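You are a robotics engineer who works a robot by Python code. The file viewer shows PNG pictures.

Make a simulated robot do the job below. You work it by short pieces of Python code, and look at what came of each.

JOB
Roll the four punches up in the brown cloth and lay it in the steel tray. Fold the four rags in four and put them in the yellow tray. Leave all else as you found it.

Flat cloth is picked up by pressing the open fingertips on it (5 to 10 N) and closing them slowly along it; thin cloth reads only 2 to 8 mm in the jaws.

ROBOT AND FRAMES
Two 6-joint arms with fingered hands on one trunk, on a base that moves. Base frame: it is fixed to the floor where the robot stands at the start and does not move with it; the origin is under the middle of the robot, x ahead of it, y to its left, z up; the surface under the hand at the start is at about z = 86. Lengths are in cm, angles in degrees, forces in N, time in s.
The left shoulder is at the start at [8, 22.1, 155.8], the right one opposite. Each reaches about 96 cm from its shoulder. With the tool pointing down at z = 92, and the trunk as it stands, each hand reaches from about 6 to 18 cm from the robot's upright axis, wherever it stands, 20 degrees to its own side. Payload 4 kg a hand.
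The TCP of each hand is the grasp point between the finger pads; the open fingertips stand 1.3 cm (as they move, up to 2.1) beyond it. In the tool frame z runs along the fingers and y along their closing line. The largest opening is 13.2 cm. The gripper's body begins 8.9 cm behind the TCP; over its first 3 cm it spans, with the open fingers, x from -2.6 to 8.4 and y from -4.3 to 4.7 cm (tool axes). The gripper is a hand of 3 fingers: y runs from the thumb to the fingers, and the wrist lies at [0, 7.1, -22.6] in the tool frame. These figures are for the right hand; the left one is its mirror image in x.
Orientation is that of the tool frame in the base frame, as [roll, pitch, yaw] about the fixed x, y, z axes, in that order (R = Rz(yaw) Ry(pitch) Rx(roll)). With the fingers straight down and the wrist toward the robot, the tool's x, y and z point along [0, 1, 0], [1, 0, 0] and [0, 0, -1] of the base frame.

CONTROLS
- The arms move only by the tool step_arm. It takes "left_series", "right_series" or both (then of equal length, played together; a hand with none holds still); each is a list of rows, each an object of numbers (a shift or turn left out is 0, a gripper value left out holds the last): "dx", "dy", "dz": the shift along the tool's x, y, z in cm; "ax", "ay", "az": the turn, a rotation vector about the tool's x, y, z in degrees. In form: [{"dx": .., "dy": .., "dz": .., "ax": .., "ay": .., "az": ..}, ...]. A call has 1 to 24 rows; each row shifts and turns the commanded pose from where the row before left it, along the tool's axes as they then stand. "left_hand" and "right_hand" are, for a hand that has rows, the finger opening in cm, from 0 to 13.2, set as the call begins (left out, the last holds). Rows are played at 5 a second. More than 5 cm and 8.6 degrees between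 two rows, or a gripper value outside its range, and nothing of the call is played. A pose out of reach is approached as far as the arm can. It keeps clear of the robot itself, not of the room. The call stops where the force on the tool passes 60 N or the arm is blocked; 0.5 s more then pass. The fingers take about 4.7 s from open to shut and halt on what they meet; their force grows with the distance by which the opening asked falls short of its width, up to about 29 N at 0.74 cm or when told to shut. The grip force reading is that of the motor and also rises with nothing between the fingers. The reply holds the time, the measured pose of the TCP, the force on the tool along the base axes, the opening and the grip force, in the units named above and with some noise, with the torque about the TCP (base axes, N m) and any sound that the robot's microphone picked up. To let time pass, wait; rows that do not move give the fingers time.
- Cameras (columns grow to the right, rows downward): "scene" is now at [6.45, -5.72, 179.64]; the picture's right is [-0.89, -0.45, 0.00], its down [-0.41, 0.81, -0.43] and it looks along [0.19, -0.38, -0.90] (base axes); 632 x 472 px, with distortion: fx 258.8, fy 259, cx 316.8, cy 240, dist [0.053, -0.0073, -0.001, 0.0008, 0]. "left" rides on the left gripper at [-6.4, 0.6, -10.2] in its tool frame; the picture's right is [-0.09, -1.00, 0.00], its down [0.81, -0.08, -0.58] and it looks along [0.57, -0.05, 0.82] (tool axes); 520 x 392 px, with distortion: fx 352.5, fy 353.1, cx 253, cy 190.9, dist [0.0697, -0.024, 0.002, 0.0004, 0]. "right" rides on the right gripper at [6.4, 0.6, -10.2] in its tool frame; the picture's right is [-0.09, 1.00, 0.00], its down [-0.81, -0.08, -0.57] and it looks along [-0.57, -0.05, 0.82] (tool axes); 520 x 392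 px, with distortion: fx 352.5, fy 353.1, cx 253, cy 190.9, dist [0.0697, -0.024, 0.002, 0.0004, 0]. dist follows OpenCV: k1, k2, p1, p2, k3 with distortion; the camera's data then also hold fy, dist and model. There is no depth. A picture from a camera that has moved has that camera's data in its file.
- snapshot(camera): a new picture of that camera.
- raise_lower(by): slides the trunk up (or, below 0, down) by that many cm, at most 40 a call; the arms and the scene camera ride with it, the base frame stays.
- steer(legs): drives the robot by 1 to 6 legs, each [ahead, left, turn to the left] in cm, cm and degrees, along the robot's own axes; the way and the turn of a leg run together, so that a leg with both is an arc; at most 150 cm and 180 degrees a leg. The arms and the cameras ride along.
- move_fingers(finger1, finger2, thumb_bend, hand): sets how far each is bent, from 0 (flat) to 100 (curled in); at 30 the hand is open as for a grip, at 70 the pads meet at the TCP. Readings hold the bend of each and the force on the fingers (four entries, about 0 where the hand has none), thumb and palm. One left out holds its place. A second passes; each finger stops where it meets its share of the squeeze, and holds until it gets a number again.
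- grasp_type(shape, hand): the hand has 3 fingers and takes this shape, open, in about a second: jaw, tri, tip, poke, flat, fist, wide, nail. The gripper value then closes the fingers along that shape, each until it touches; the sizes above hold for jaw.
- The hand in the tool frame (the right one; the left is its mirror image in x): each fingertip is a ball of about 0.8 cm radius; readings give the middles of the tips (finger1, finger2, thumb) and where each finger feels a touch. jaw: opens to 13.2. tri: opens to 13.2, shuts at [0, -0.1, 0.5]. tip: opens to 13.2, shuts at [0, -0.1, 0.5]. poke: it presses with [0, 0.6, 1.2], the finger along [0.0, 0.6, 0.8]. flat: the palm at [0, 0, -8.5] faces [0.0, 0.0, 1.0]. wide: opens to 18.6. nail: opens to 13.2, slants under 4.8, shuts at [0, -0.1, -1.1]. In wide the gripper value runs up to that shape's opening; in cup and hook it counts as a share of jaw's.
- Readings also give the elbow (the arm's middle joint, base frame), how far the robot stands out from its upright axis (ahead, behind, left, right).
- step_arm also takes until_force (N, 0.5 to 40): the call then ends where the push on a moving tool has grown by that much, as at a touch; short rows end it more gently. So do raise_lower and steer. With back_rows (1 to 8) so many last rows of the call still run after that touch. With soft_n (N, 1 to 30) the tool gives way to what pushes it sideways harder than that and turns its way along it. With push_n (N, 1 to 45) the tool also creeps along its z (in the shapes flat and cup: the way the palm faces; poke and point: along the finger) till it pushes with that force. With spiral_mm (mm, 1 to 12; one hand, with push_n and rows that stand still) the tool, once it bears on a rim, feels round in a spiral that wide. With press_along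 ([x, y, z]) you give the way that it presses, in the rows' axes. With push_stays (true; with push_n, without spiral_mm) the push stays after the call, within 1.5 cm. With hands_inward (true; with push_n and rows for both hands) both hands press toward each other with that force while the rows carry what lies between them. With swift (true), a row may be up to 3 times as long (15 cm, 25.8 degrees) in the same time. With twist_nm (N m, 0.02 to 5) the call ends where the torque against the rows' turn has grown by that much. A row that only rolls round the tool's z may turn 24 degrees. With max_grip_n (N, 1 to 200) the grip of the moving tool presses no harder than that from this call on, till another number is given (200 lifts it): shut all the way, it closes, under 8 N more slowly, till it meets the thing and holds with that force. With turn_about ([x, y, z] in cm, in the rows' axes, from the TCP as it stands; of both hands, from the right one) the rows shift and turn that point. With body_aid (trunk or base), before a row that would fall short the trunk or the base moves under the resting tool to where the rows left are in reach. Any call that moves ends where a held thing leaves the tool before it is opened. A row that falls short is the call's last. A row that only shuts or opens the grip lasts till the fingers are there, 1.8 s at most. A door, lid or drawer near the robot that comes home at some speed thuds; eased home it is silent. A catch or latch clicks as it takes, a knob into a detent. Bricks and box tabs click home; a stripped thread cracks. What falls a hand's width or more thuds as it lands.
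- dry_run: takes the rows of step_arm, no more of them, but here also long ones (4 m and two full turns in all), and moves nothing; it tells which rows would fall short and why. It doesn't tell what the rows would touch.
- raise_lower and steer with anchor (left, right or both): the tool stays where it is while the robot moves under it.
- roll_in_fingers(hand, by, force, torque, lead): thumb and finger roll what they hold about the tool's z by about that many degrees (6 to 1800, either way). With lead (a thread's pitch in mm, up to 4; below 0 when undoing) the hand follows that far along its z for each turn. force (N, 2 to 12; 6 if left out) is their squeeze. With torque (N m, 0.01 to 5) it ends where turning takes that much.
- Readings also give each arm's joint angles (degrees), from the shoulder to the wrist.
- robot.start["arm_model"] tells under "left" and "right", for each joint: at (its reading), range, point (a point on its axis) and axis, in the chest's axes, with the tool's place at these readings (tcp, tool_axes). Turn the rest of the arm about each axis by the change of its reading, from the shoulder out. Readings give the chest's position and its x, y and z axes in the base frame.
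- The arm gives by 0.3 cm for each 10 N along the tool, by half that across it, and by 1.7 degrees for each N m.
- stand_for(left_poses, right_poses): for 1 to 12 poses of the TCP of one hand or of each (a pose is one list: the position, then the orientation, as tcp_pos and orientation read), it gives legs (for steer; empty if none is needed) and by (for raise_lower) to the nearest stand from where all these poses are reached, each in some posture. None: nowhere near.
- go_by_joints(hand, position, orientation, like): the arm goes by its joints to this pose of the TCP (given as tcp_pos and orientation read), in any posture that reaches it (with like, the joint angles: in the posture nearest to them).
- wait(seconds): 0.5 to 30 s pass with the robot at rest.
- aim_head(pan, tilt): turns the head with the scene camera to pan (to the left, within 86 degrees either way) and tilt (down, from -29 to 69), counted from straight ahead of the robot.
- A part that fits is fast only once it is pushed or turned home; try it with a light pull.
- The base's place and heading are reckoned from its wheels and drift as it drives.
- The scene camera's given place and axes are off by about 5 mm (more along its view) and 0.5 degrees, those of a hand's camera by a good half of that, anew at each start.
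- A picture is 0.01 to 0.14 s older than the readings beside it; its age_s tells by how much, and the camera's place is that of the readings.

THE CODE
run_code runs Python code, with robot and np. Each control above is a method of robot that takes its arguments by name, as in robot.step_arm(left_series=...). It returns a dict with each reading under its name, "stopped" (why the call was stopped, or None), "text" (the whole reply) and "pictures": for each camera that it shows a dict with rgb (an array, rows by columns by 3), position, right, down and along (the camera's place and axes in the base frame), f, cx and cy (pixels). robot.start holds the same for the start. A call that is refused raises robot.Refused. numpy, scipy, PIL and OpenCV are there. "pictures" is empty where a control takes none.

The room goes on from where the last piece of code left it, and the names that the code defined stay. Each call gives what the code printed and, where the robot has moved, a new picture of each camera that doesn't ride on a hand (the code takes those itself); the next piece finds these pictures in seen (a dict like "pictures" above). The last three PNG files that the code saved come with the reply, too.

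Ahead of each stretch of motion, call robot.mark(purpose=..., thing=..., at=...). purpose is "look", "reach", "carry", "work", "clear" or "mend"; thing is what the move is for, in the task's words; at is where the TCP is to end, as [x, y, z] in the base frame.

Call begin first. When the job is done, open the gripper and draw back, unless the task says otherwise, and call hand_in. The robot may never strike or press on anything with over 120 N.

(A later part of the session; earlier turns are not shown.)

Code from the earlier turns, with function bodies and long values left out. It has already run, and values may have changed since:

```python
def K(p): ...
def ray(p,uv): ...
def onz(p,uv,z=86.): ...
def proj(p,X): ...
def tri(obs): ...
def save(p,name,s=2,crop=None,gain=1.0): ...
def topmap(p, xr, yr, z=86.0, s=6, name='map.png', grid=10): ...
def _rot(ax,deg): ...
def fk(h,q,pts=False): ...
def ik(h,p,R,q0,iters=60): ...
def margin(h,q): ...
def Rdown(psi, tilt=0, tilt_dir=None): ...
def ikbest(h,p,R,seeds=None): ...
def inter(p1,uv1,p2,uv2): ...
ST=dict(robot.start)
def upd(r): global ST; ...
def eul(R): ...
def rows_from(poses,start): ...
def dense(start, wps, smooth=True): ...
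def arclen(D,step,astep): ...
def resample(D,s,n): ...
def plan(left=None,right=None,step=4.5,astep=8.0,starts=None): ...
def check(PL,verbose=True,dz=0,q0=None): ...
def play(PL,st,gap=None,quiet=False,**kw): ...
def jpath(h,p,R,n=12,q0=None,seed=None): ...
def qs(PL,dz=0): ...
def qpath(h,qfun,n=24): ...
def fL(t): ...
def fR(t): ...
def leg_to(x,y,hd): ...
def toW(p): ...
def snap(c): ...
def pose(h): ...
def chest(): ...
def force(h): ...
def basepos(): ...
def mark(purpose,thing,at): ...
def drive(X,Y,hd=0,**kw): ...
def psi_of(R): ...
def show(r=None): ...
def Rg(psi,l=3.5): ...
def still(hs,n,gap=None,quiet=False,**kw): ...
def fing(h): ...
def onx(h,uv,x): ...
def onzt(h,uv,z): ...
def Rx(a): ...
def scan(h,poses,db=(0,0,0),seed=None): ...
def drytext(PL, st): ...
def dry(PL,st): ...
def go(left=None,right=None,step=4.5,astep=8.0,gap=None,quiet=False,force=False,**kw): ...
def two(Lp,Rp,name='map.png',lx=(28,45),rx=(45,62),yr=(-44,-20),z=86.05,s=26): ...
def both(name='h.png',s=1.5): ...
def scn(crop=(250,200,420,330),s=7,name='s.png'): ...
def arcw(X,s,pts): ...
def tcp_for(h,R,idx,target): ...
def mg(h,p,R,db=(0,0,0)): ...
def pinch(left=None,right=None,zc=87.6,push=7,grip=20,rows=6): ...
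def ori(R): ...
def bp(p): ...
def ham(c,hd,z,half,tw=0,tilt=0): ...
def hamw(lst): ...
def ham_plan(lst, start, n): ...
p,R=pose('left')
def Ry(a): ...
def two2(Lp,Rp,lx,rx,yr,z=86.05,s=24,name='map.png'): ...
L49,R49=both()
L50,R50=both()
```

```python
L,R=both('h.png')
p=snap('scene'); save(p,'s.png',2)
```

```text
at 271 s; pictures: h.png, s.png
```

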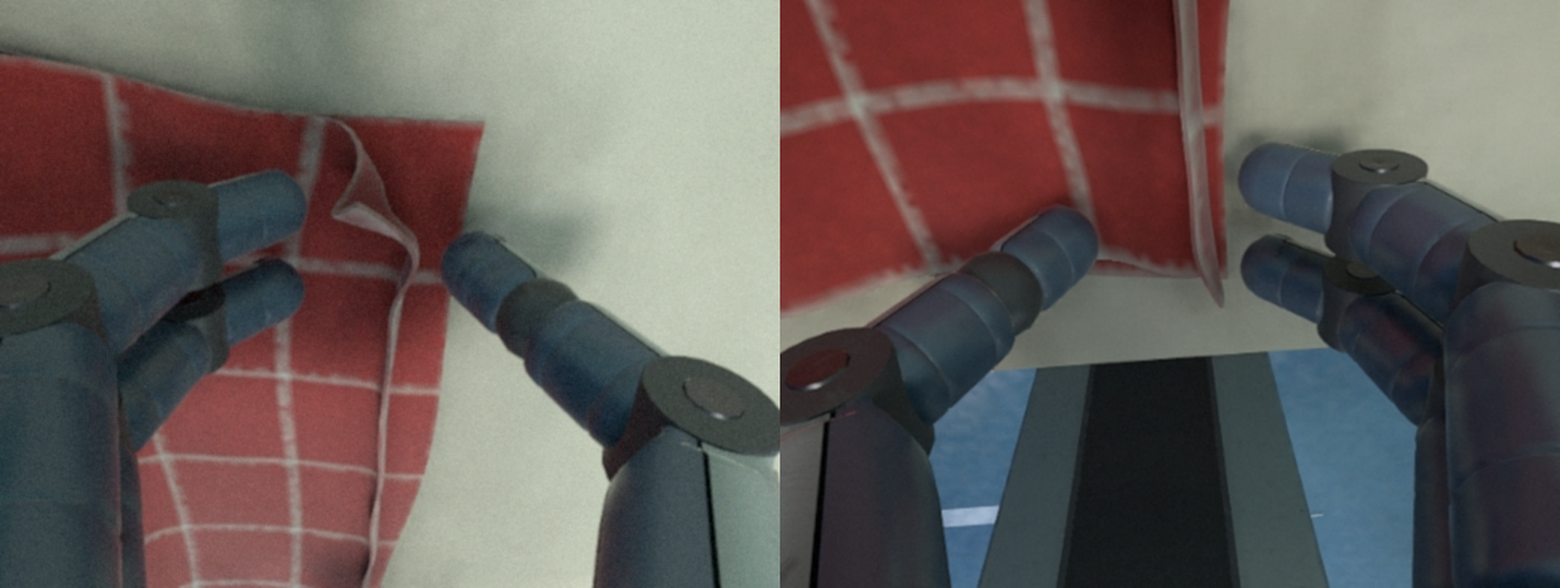

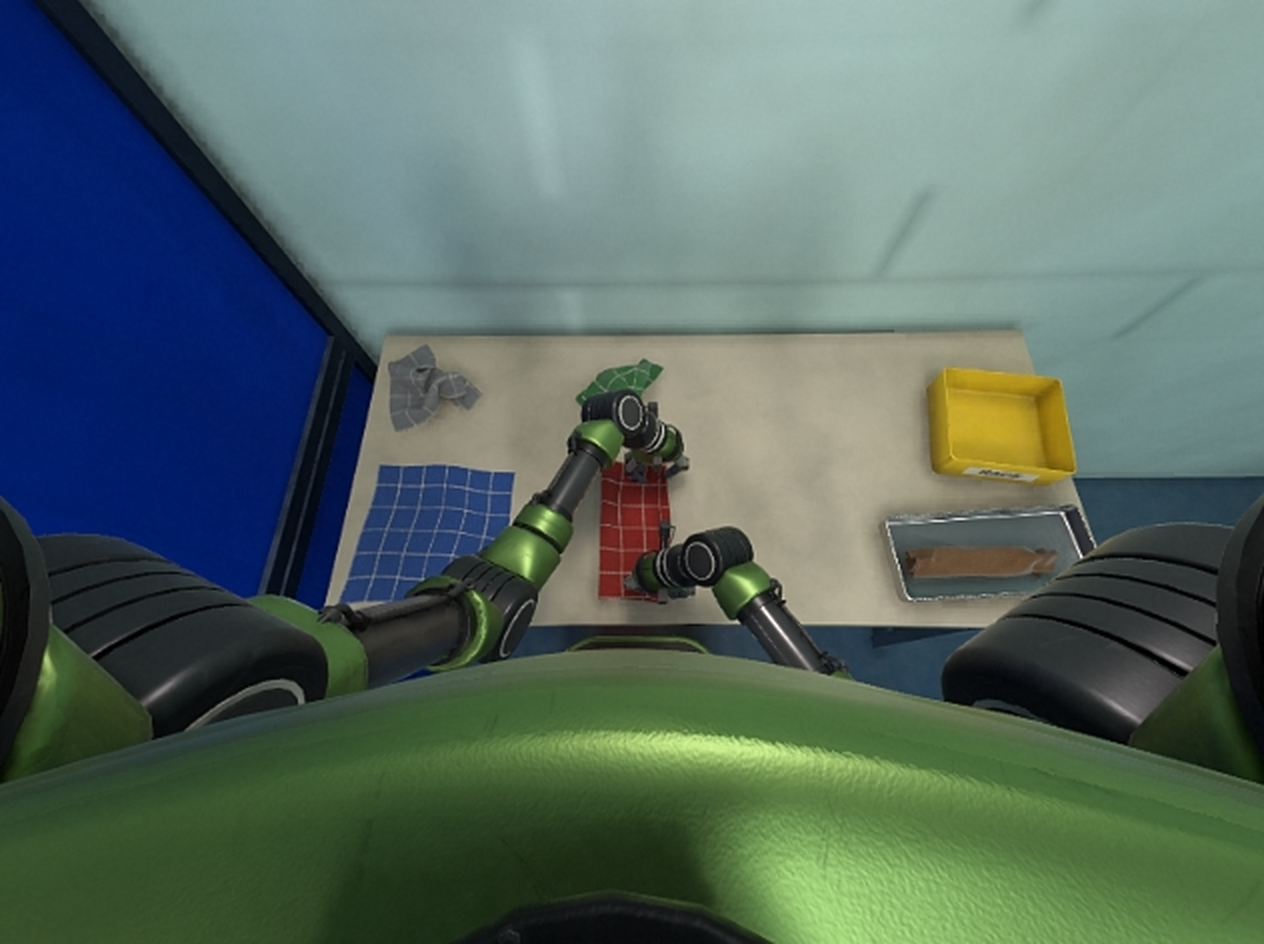

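```python
mark('work','red rag: stroke the hem flat',[57.4,-3.3,87.9])
go(left=[([57.4,1.2,87.9],None),([57.4,-3.4,87.85],None),([57.4,-4.4,88.6],None),([57.0,-4.6,91.5],None)],
   right=[([35.2,0.6,87.9],None),([35.2,-3.4,87.85],None),([35.2,-4.4,88.6],None),([35.4,-4.6,91.5],None)],step=1.0)
L,R=both('h.png')
scn((270,205,370,315),8)
```

```text
t=273.6 stop=None
 left [56.96 -4.54 91.49] psi 90 z[ 0. -0. -1.] F[-0.2  -0.57 -0.7 ] gap 3.22 grip 0.1
 right [35.29 -4.61 91.52] psi -90 z[-0. -0. -1.] F[-0.63 -0.11 -0.3 ] gap 3.25 grip 0.0
at 274 s; pictures: scene, h.png, s.png
```

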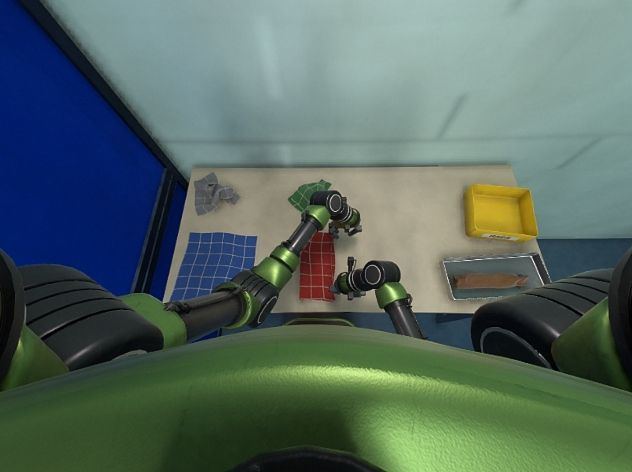

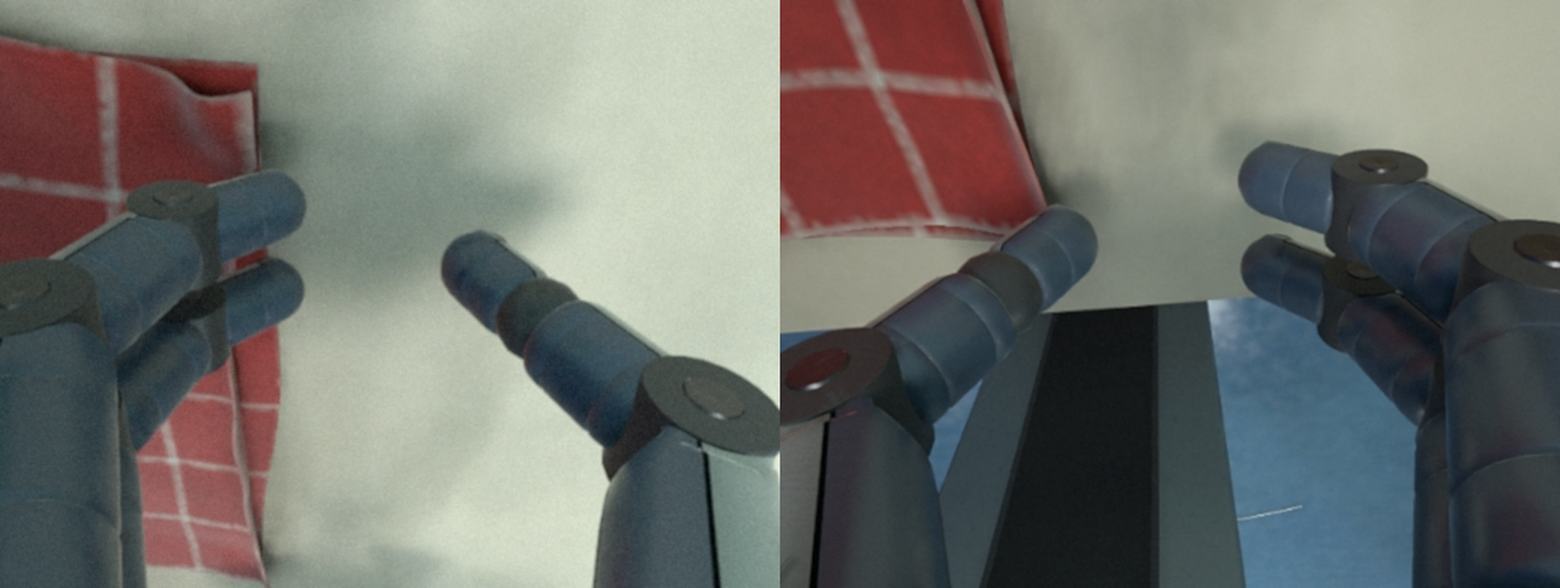

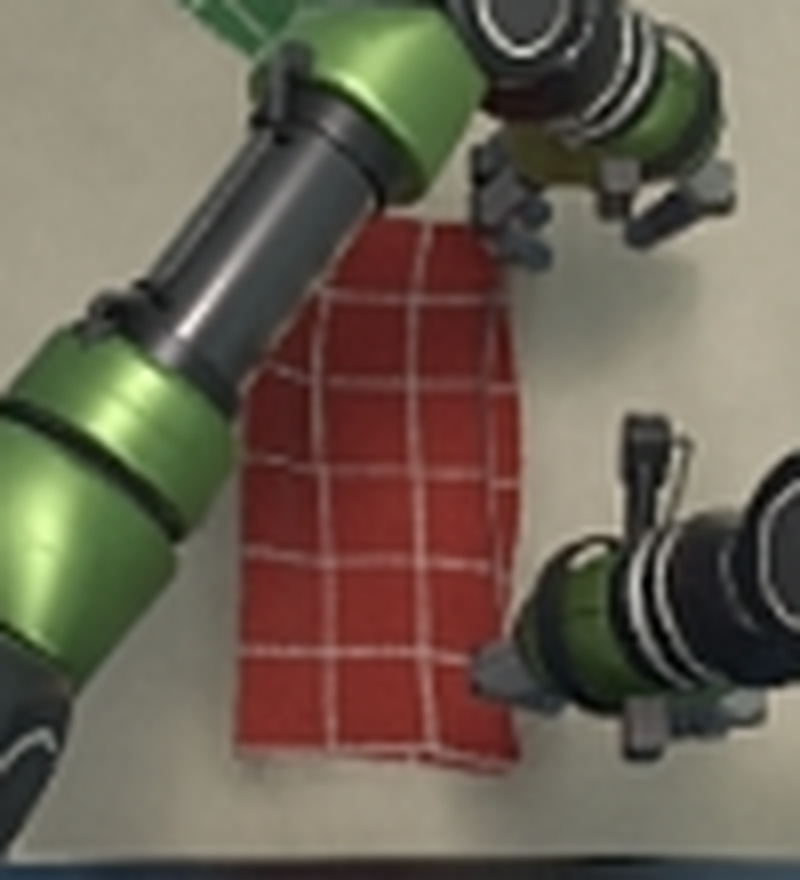

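```python
p=snap('scene'); topmap(p,(28,92),(-20,60),86.1,12,'map.png',5)
def arc2(Y,psi0,psi1=None,x0=58.1,x1=35.5):
    if psi1 is None: psi1=psi0
    pts=[(0,87.6,0),(0.02,90.5,4),(0.115,94,10),(0.29,96.8,17),(0.52,97.6,23),(0.735,96.2,29),(0.9,93,33),(0.98,90,35),(1,88.7,35)]
    return [([x0+(x1-x0)*u,Y,z],Ry(a)@Rdown(psi0+(psi1-psi0)*u)) for u,z,a in pts]
for ps in (0,5,10):
    print(ps); print(scan('left',arc2(6,ps)))
```

```text
0
['[-24, 29, 42, 16, -108, 23] m7 e0.0 elb[ 37.  18. 125.]', '[-25, 22, 59, 16, -114, 27] m1 e0.0 elb[ 33.  20. 122.]', '[-27, 13, 78, 15, -115, 31] m0 e2.1 elb[ 28.  21. 120.]', '[-31, 4, 95, 13, -115, 36] m0 e2.4 elb[ 22.  24. 119.]', '[-38, -6, 107, 11, -114, 41] m1 e0.0 elb[ 17.  27. 118.]', '[-47, -14, 112, 8, -105, 48] m10 e0.0 elb[ 13.  31. 119.]', '[-56, -19, 110, 6, -95, 56] m20 e0.0 elb[ 12.  34. 119.]', '[-61, -21, 105, 4, -87, 60] m28 e0.0 elb[ 12.  35. 119.]', '[-62, -20, 103, 5, -85, 61] m30 e0.0 elb[ 12.  35. 119.]']
5
['[-23, 28, 43, 18, -107, 28] m8 e0.0 elb[ 36.  19. 125.]', '[-24, 21, 60, 18, -113, 31] m2 e0.0 elb[ 33.  20. 122.]', '[-26, 13, 79, 18, -115, 35] m0 e1.1 elb[ 28.  22. 120.]', '[-31, 3, 96, 16, -115, 40] m0 e1.2 elb[ 22.  24. 119.]', '[-37, -6, 108, 14, -112, 45] m3 e0.0 elb[ 17.  27. 118.]', '[-46, -15, 112, 10, -103, 52] m12 e0.0 elb[ 13.  31. 119.]', '[-55, -20, 110, 8, -92, 59] m23 e0.0 elb[ 12.  35. 119.]', '[-60, -21, 106, 6, -84, 63] m31 e0.0 elb[ 12.  36. 120.]', '[-61, -21, 104, 6, -82, 64] m33 e0.0 elb[ 12.  36. 120.]']
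10
['[-23, 27, 44, 21, -106, 32] m9 e0.0 elb[ 36.  19. 124.]', '[-24, 21, 61, 21, -111, 36] m4 e0.0 elb[ 32.  20. 122.]', '[-26, 12, 80, 20, -115, 40] m0 e0.1 elb[ 27.  22. 120.]', '[-30, 3, 97, 18, -115, 44] m0 e0.0 elb[ 22.  24. 119.]', '[-37, -7, 108, 16, -110, 49] m5 e0.0 elb[ 16.  28. 118.]', '[-46, -16, 113, 12, -100, 55] m15 e0.0 elb[ 12.  32. 119.]', '[-54, -21, 111, 9, -89, 62] m26 e0.0 elb[ 11.  35. 119.]', '[-60, -22, 106, 7, -81, 66] m34 e0.0 elb[ 12.  36. 120.]', '[-61, -22, 104, 7, -79, 67] m36 e0.0 elb[ 12.  36. 120.]']
at 274 s; pictures: map.png
```

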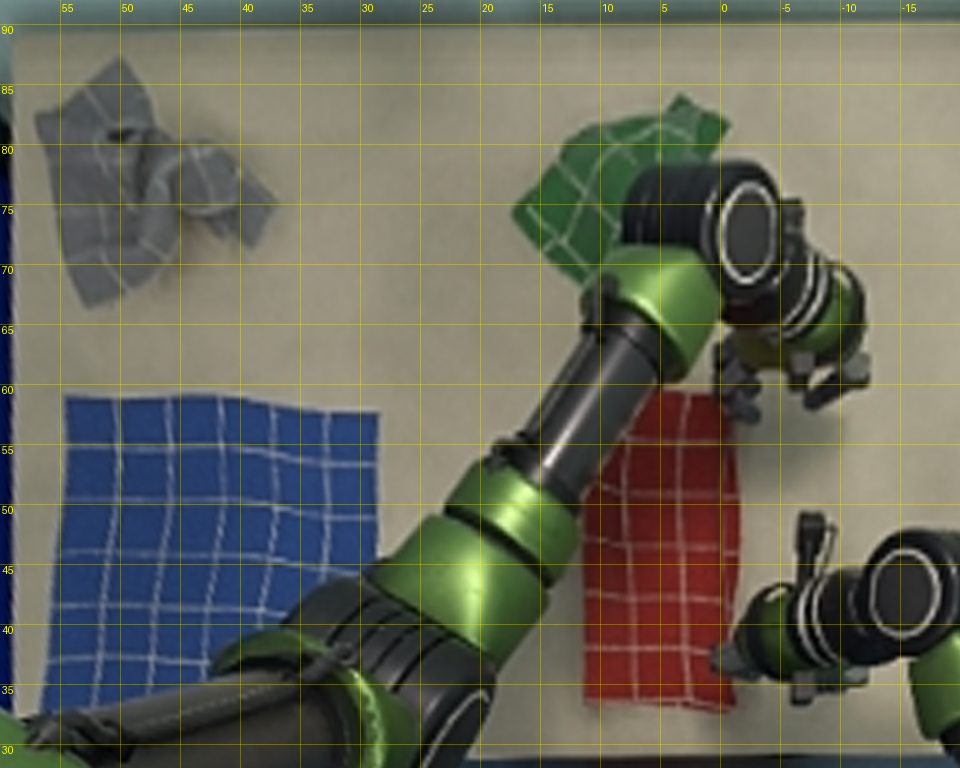

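```python
mark('reach','red rag: far edge for the second fold',[58.0,5.4,89.6])
go(left=[([57.6,2,91.3],Rdown(35)),([58.0,5.4,89.6],Rdown(0))],right=[([39,-19,92],Rdown(-90))],gap={'left':2.0,'right':2.0})
L=snap('left'); save(L,'h.png',2,gain=1.15)
topmap(L,(48,66),(-4,16),86.15,40,'map.png',1)
```

```text
t=276.5 stop=None
 left [58.07  5.36 89.6 ] psi -0 z[ 0.  0. -1.] F[-5.72  4.54  5.7 ] gap 2.06 grip 0.1
 right [ 38.91 -19.01  92.  ] psi -90 z[-0.  0. -1.] F[-0.17  0.32 -0.3 ] gap 2.03 grip 0.1
at 277 s; pictures: scene, h.png, map.png
```

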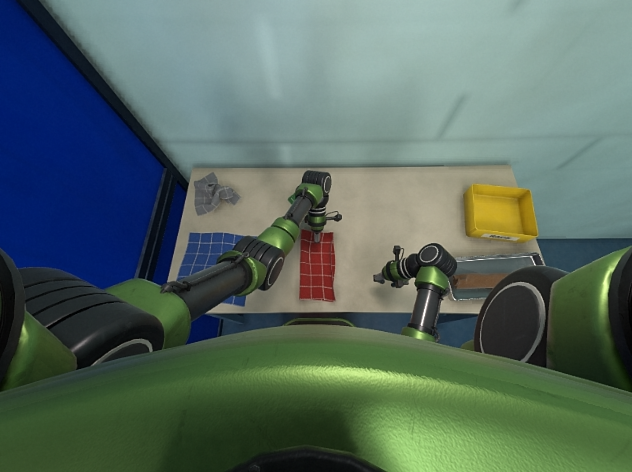

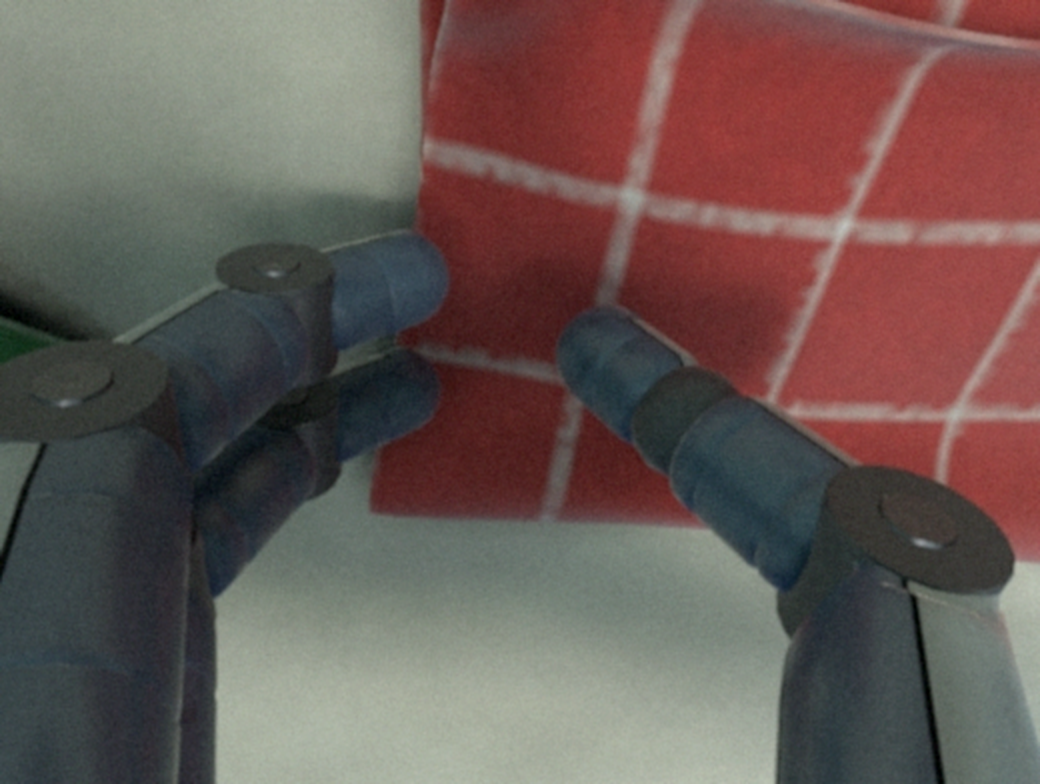

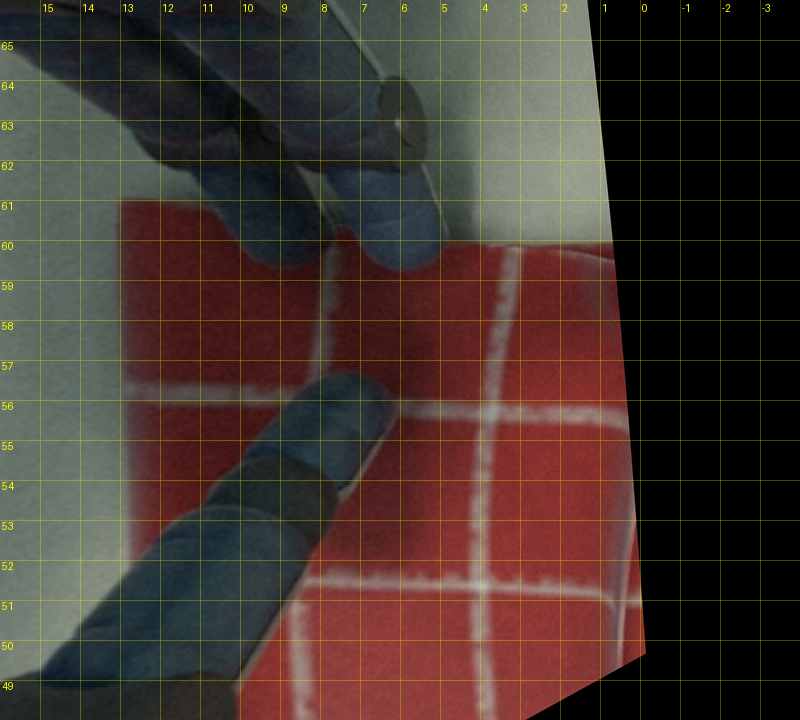

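```python
r=upd(robot.wait(seconds=0.5)); show(); print(r['text'])
```

```text
t=277.0 stop=None
 left [58.09  5.35 89.61] psi -0 z[ 0.  0. -1.] F[-6.09  4.06  5.7 ] gap 2.06 grip 0.1
 right [ 38.94 -19.02  92.  ] psi -90 z[-0.  0. -1.] F[-0.34  0.42 -0.1 ] gap 2.03 grip 0.1
t: 277.0
left_tcp_pos: [32.84, -48.21, 89.61]
left_orientation: [179.9, -0.1, 28.9]
left_contact_force: [0.6, 7.3, 5.7]
left_mean force: [0.73, 7.32, 5.74]
left_ft_torque: [-1.3, 0.08, 0.03]
left_finger_gap: 2.06
left_grip_force: 0.1
left_shape: jaw
left_bend: [64.0, 64.0, 63.0]
left_finger forces: [0.0, 0.0, 0.1, 0.0, 0.0, 0.0]
left_fingertips: [[-1.21, 1.67, 0.49], [1.18, 1.79, 0.45], [-0.01, -1.86, 0.43]]
left_joint angles: [-24.7, 26.1, 0.0, 50.6, 16.6, -113.1, 25.9]
left_elbow: [33.6, -21.9, 123.8]
right_tcp_pos: [2.24, -43.28, 92.0]
right_orientation: [-179.9, 0.1, -61.2]
right_contact_force: [0.2, 0.5, -0.1]
right_mean force: [0.28, 0.39, -0.24]
right_ft_torque: [-0.07, 0.04, -0.03]
right_finger_gap: 2.03
right_grip_force: 0.1
right_shape: jaw
right_bend: [64.0, 64.0, 64.0]
right_finger forces: [0.0, 0.0, 0.0, 0.0, 0.1, 0.0]
right_fingertips: [[1.15, 1.8, 0.47], [-1.23, 1.78, 0.46], [-0.01, -1.89, 0.4]]
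right_joint angles: [23.0, -22.7, 0.0, 110.4, 37.5, -102.5, 71.0]
right_elbow: [-7.7, -12.7, 119.8]
trunk travel left (down, up): [-81.1, 2.9]
robot x, y, heading: [9.04, -5.82, -60.4]
stands out: [62.0, 29.0, 32.0, 37.0]
chest position: [8.89, -6.13, 155.83]
chest axes: [[0.4889, -0.8724, -0.0017], [0.8724, 0.4889, 0.0006], [0.0003, -0.0018, 1.0]]
head pan, tilt: [0.0, 68.0]
at 277 s; pictures: scene
```

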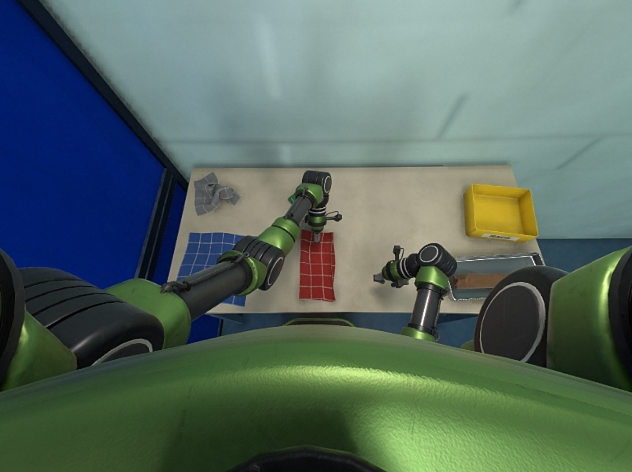

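```python
mark('reach','red rag: pinch the far edge',[58.45,5.9,87.6])
go(left=[([58.45,5.9,88.2],Rdown(0))],step=1.2,quiet=True); show()
go(left=[([58.45,5.9,87.1],Rdown(0))],step=0.25,until_force=3)
print(ST['left_finger forces'],ST['left_joint angles'])
```

```text
t=277.9 stop=None
 left [58.42  5.9  88.18] psi -0 z[ 0.  0. -1.] F[-6.01  4.02  5.1 ] gap 2.06 grip 0.1
 right [ 38.94 -19.01  92.  ] psi -90 z[-0.  0. -1.] F[-0.16  0.54 -0.3 ] gap 2.03 grip 0.0
t=279.4 stop=stopped in row 5 (left hand): the force on the tool changed by as much as was asked; the commanded pose now lies on the row's line, as far along as the tool got
 left [58.49  5.91 87.58] psi -0 z[ 0.   -0.01 -1.  ] F[-0.04  0.14  1.1 ] gap 2.09 grip 0.0
 right [ 38.96 -19.02  91.99] psi -90 z[-0.  0. -1.] F[-0.09  0.05 -0.4 ] gap 2.03 grip 0.1
[0.1, 0.0, 0.0, 0.1, 0.0, 0.0] [-23.8, 28.3, 0.0, 43.3, 15.9, -108.3, 23.3]
at 279 s; pictures: scene
```

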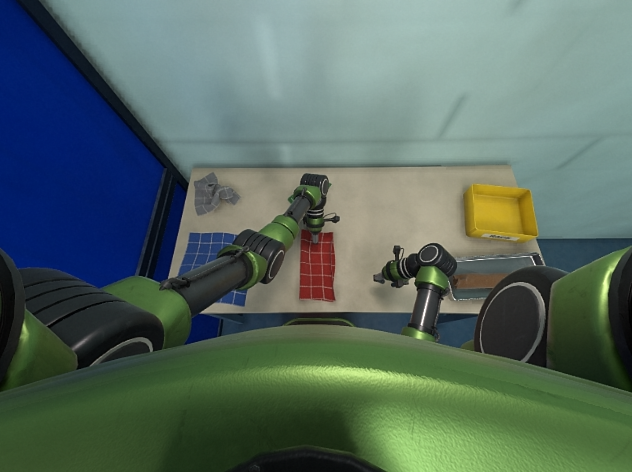

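```python
def close_on(hs,push=7,grip=20,rows=6):
    still(hs,3,push_n=push,quiet=True)
    print('pressed',{h:(pose(h)[0],force(h),ST[h+'_finger forces']) for h in hs})
    still(hs,rows,gap={h:0 for h in hs},max_grip_n=7,push_n=push,quiet=True)
    still(hs,1,gap={h:0 for h in hs},max_grip_n=grip)
close_on(['left'])
L=snap('left'); save(L,'h.png',2,gain=1.15)
```

```text
pressed {'left': (array([58.49,  5.88, 87.53]), array([-0.74,  0.52,  6.3 ]), [0.0, 0.0, 0.0, 0.0, 0.0, 0.0])}
t=284.0 stop=None
 left [58.59  5.79 87.56] psi -0 z[-0.   -0.01 -1.  ] F[0.28 0.3  8.4 ] gap 0.00 grip 20.0
 right [ 38.9  -19.01  92.01] psi -90 z[-0.  0. -1.] F[-0.44  0.24 -0.5 ] gap 2.03 grip 0.1
at 284 s; pictures: scene, h.png
```

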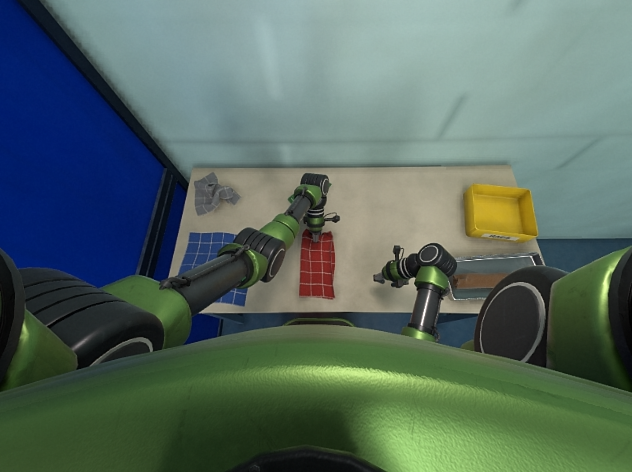

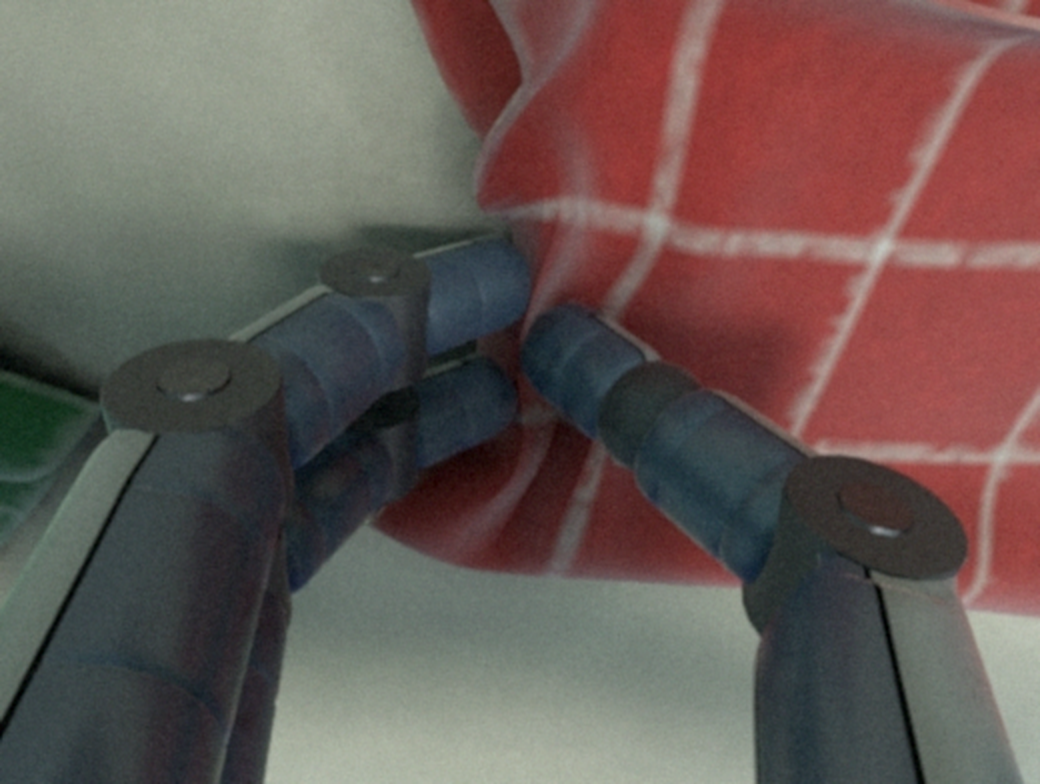

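```python
p=snap('scene'); topmap(p,(28,66),(-8,20),86.1,20,'map0.png',2)
def arc2(Y,x0,x1,psi=0,Y1=None):
    if Y1 is None: Y1=Y
    pts=[(0.02,90.3,7),(0.115,93.6,16),(0.29,96.2,24),(0.52,97.0,29),(0.735,95.8,32),(0.9,92.8,35),(0.98,90,35),(1,88.7,35)]
    return [([x0+(x1-x0)*u,Y+(Y1-Y)*u,z],Ry(a)@Rdown(psi)) for u,z,a in pts]
A=arc2(5.8,58.55,36.6)
print(scan('left',A))
mark('work','red rag: second fold',A[-1][0])
go(left=A[:4],step=1.8,astep=4)
L=snap('left'); save(L,'h.png',2,gain=1.15)
scn((270,205,370,315),8)
```

```text
['[-25, 21, 61, 14, -112, 27] m3 e0.0 elb[ 32.  20. 122.]', '[-28, 11, 82, 12, -113, 31] m2 e0.0 elb[ 26.  22. 120.]', '[-33, 1, 97, 9, -112, 36] m3 e0.0 elb[ 21.  25. 118.]', '[-40, -8, 107, 7, -108, 42] m7 e0.0 elb[ 16.  28. 118.]', '[-48, -14, 111, 6, -102, 48] m13 e0.0 elb[ 13.  31. 119.]', '[-56, -19, 109, 4, -93, 56] m22 e0.0 elb[ 12.  34. 119.]', '[-59, -19, 105, 4, -88, 59] m27 e0.0 elb[ 12.  35. 119.]', '[-60, -19, 102, 4, -85, 59] m30 e0.0 elb[ 13.  35. 119.]']
t=286.6 stop=None
 left [47.03  5.82 96.72] psi 0 z[ 0.48  0.   -0.87] F[-0.12  1.44 -0.9 ] gap 0.00 grip 20.3
 right [ 38.91 -19.    92.03] psi -90 z[-0.  0. -1.] F[-0.25  0.37 -0.2 ] gap 2.03 grip 0.1
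at 287 s; pictures: scene, map0.png, h.png, s.png
```

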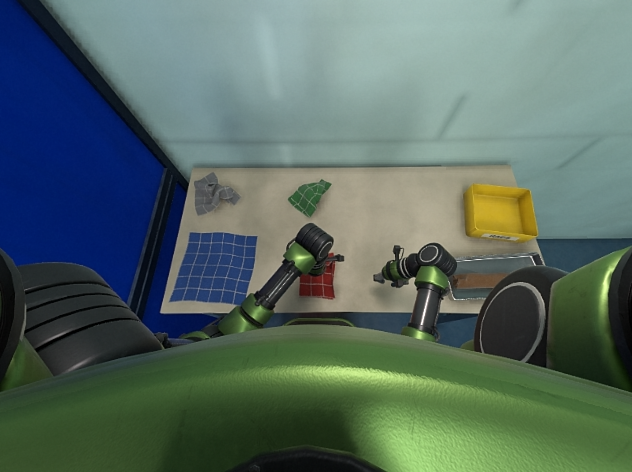

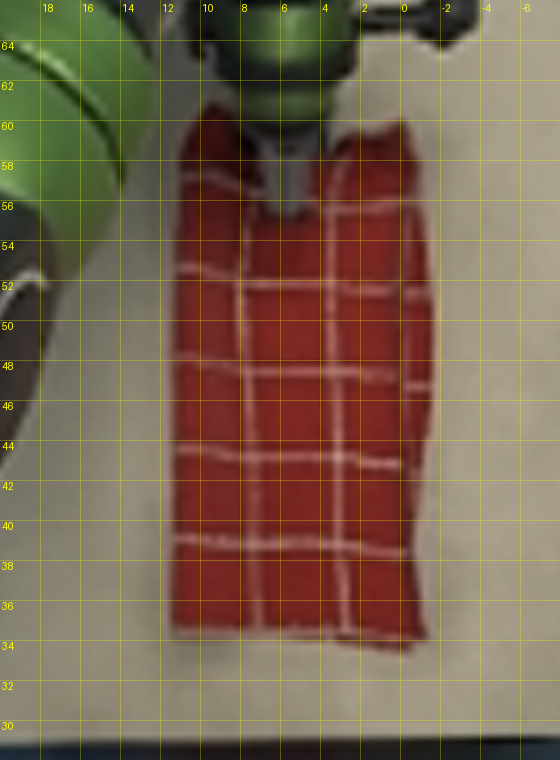

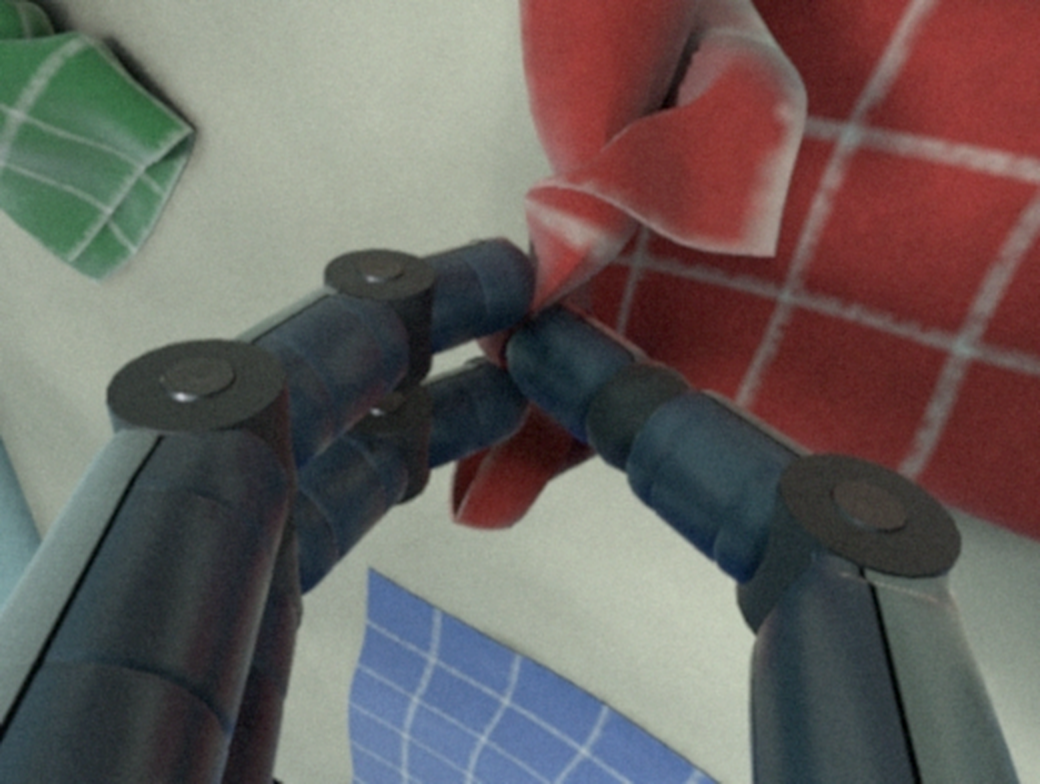

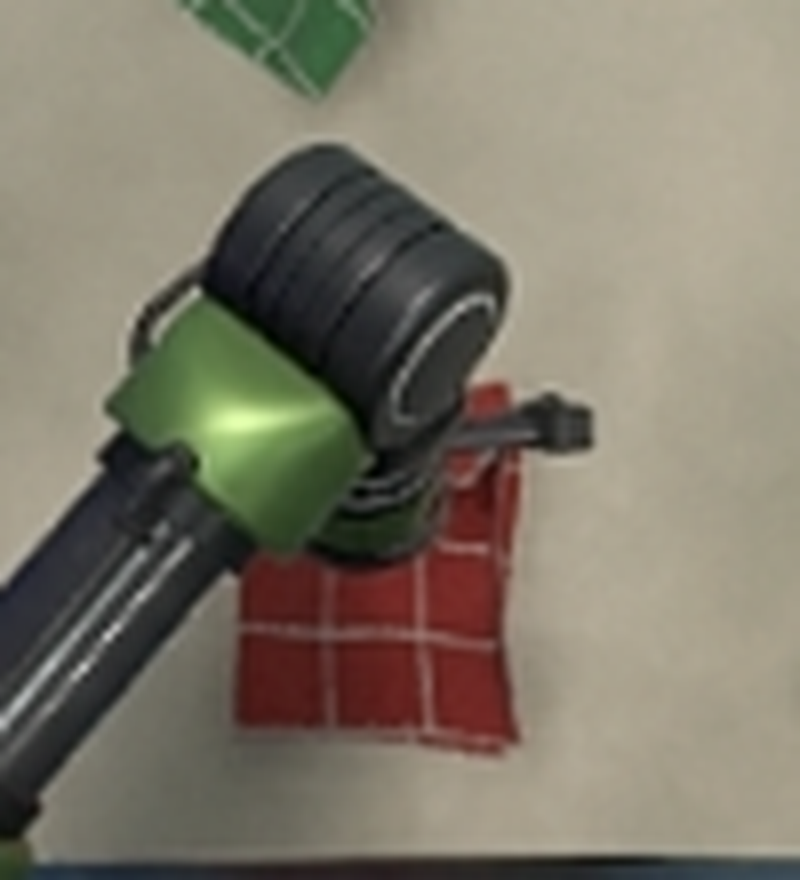

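```python
A=arc2(5.8,58.55,36.9)
go(left=[A[4],([38.3,5.8,92.6],A[5][1])],step=1.8,astep=4)
L=snap('left'); save(L,'h.png',2,gain=1.15)
scn((270,225,370,315),8)
```

```text
t=288.5 stop=None
 left [38.31  5.89 92.61] psi -0 z[ 0.57 -0.   -0.82] F[ 0.34  1.64 -0.8 ] gap 0.00 grip 20.1
 right [ 38.89 -18.97  92.04] psi -90 z[-0.  0. -1.] F[-0.08  0.27 -0.4 ] gap 2.03 grip 0.0
at 288 s; pictures: scene, h.png, s.png
```

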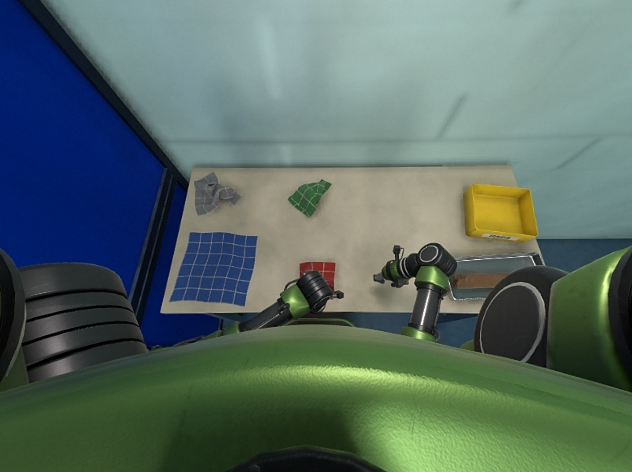

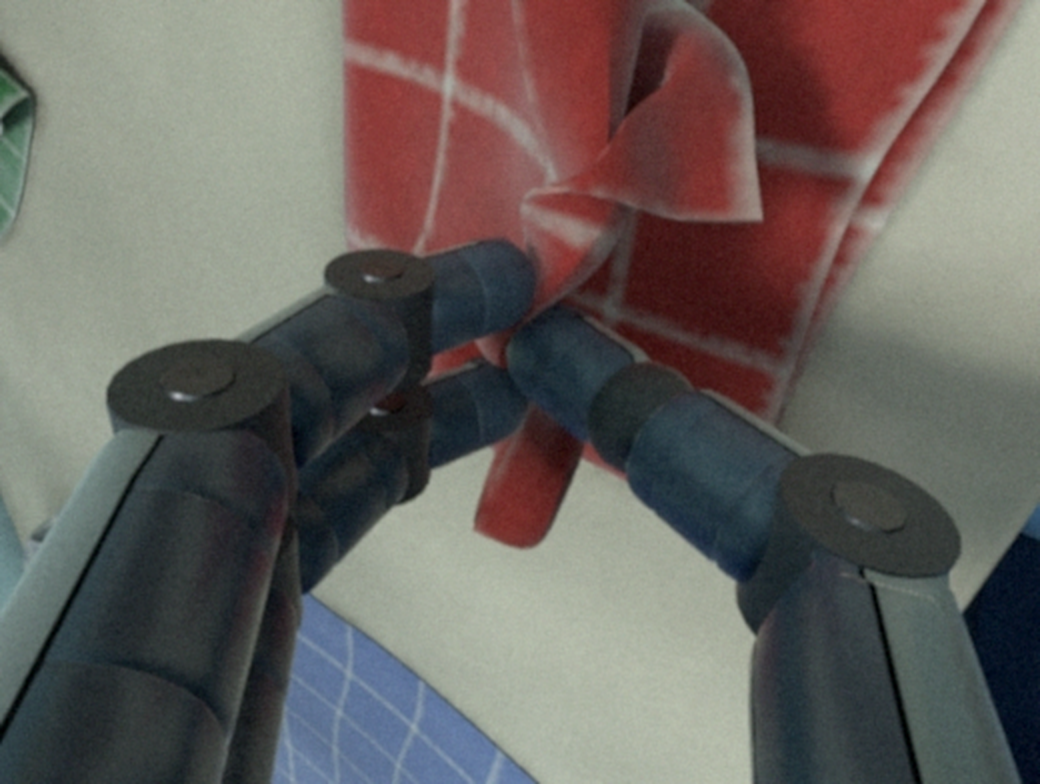

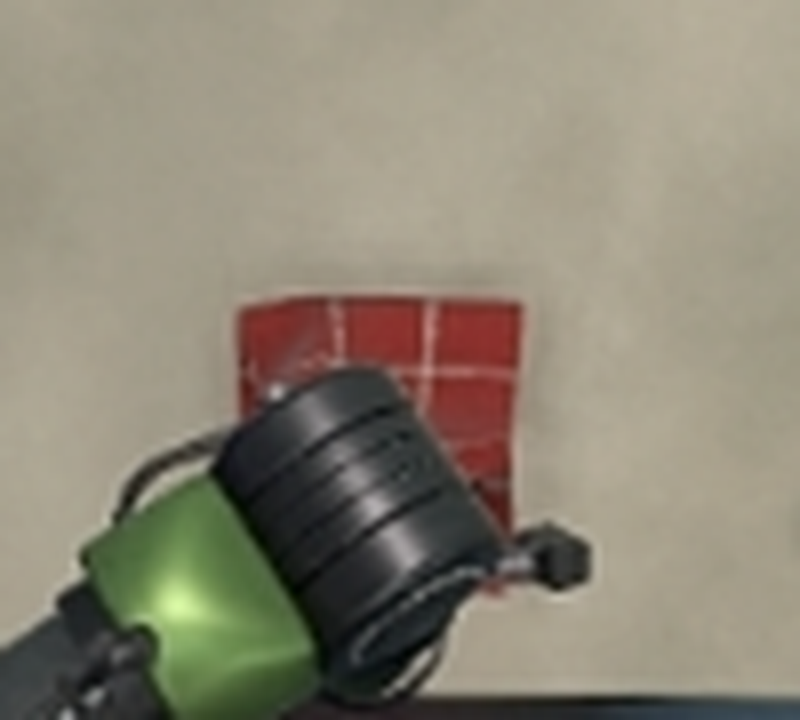

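```python
go(left=[([37.0,5.8,90.2],A[5][1]),([36.6,5.8,88.7],A[5][1])],step=1.2,astep=4)
L=snap('left'); save(L,'h.png',2,gain=1.15)
topmap(L,(30,52),(-4,16),86.4,40,'map.png',1)
scn((270,225,370,315),8)
```

```text
t=289.9 stop=None
 left [36.54  5.81 88.7 ] psi -0 z[ 0.57  0.   -0.82] F[ 0.63  1.14 -0.9 ] gap 0.00 grip 19.4
 right [ 38.89 -18.99  92.03] psi -90 z[-0.  0. -1.] F[-0.09  0.05 -0.5 ] gap 2.03 grip 0.2
at 290 s; pictures: scene, h.png, map.png, s.png
```

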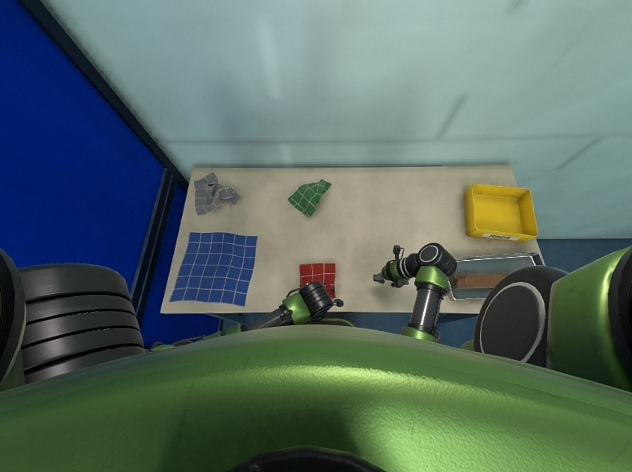

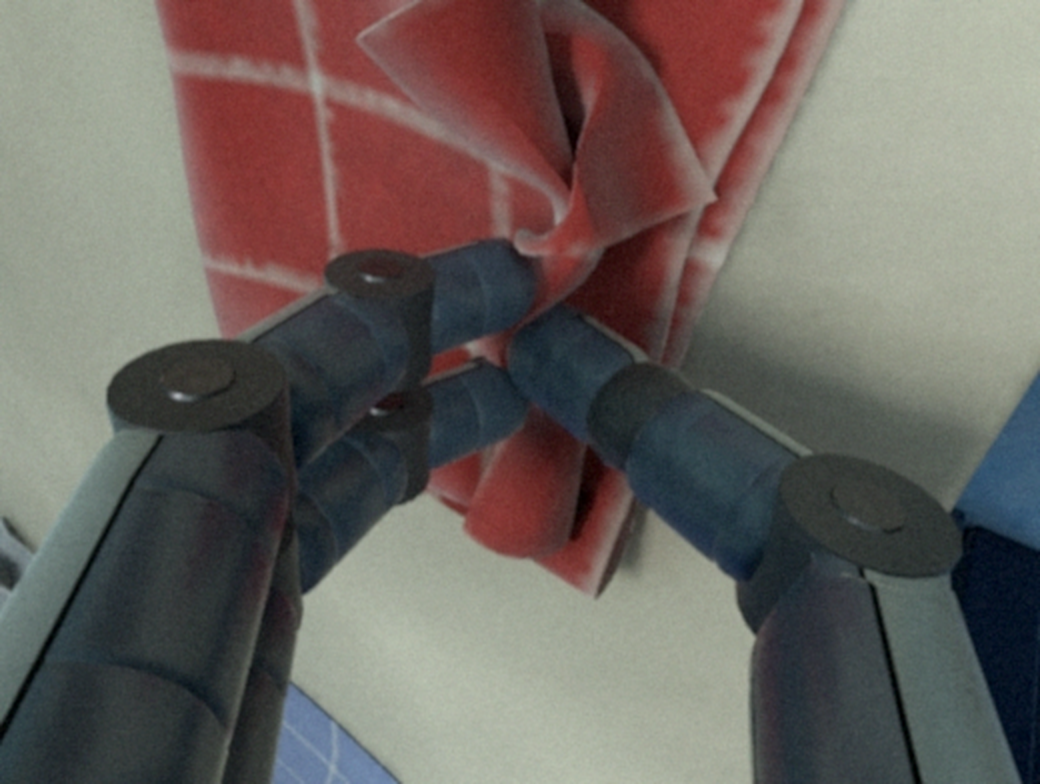

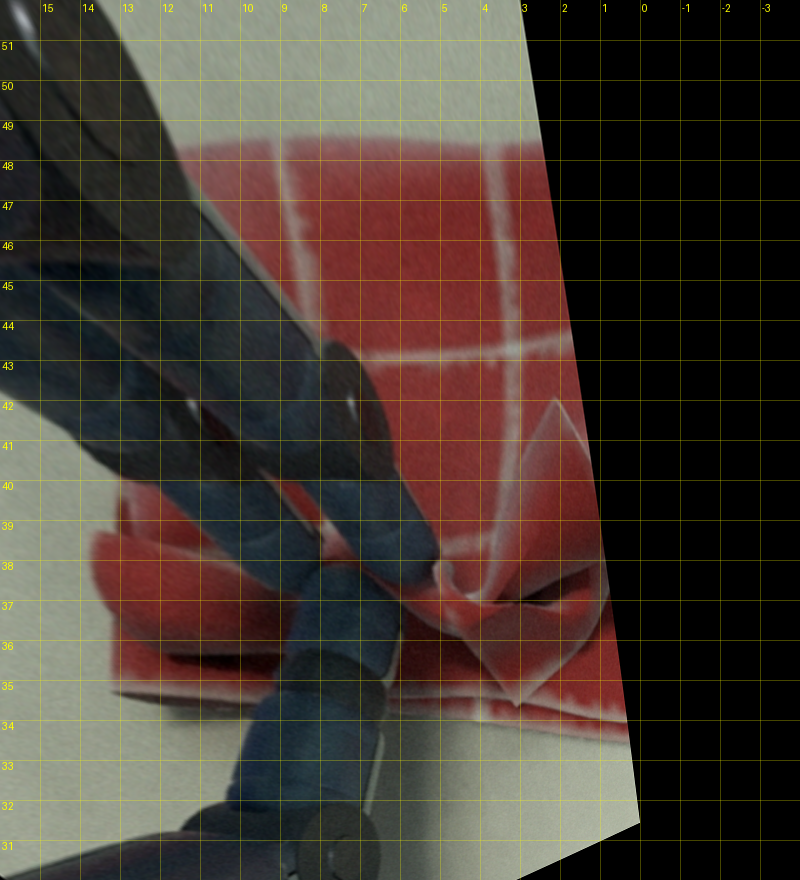

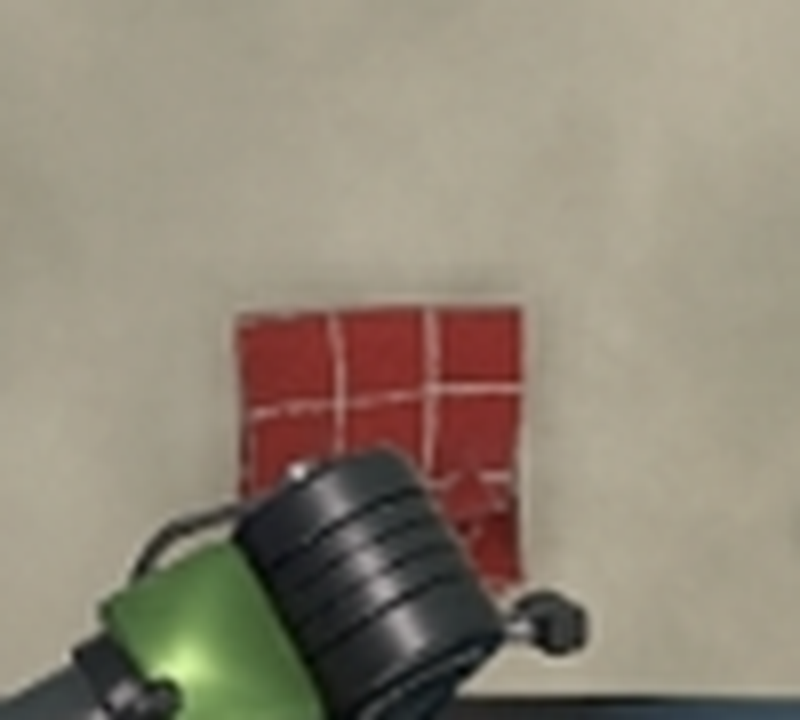

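```python
mark('work','red rag: let go of the hem',[37.2,5.8,89])
still(['left'],2,gap={'left':2.5},max_grip_n=15,quiet=True)
go(left=[([37.3,5.8,89.3],Ry(15)@Rdown(0))],gap={'left':4.0},step=1.2,astep=4)
L=snap('left'); save(L,'h.png',2,gain=1.15)
topmap(L,(30,52),(-4,16),86.4,40,'map.png',1)
scn((270,225,370,315),8)
```

```text
t=292.9 stop=None
 left [37.32  5.76 89.3 ] psi 0 z[ 0.26 -0.   -0.97] F[-0.19  0.68 -0.2 ] gap 4.06 grip 0.0
 right [ 38.9  -18.99  92.03] psi -90 z[-0.  0. -1.] F[-0.17  0.1  -0.4 ] gap 2.03 grip 0.0
at 293 s; pictures: scene, h.png, map.png, s.png
```

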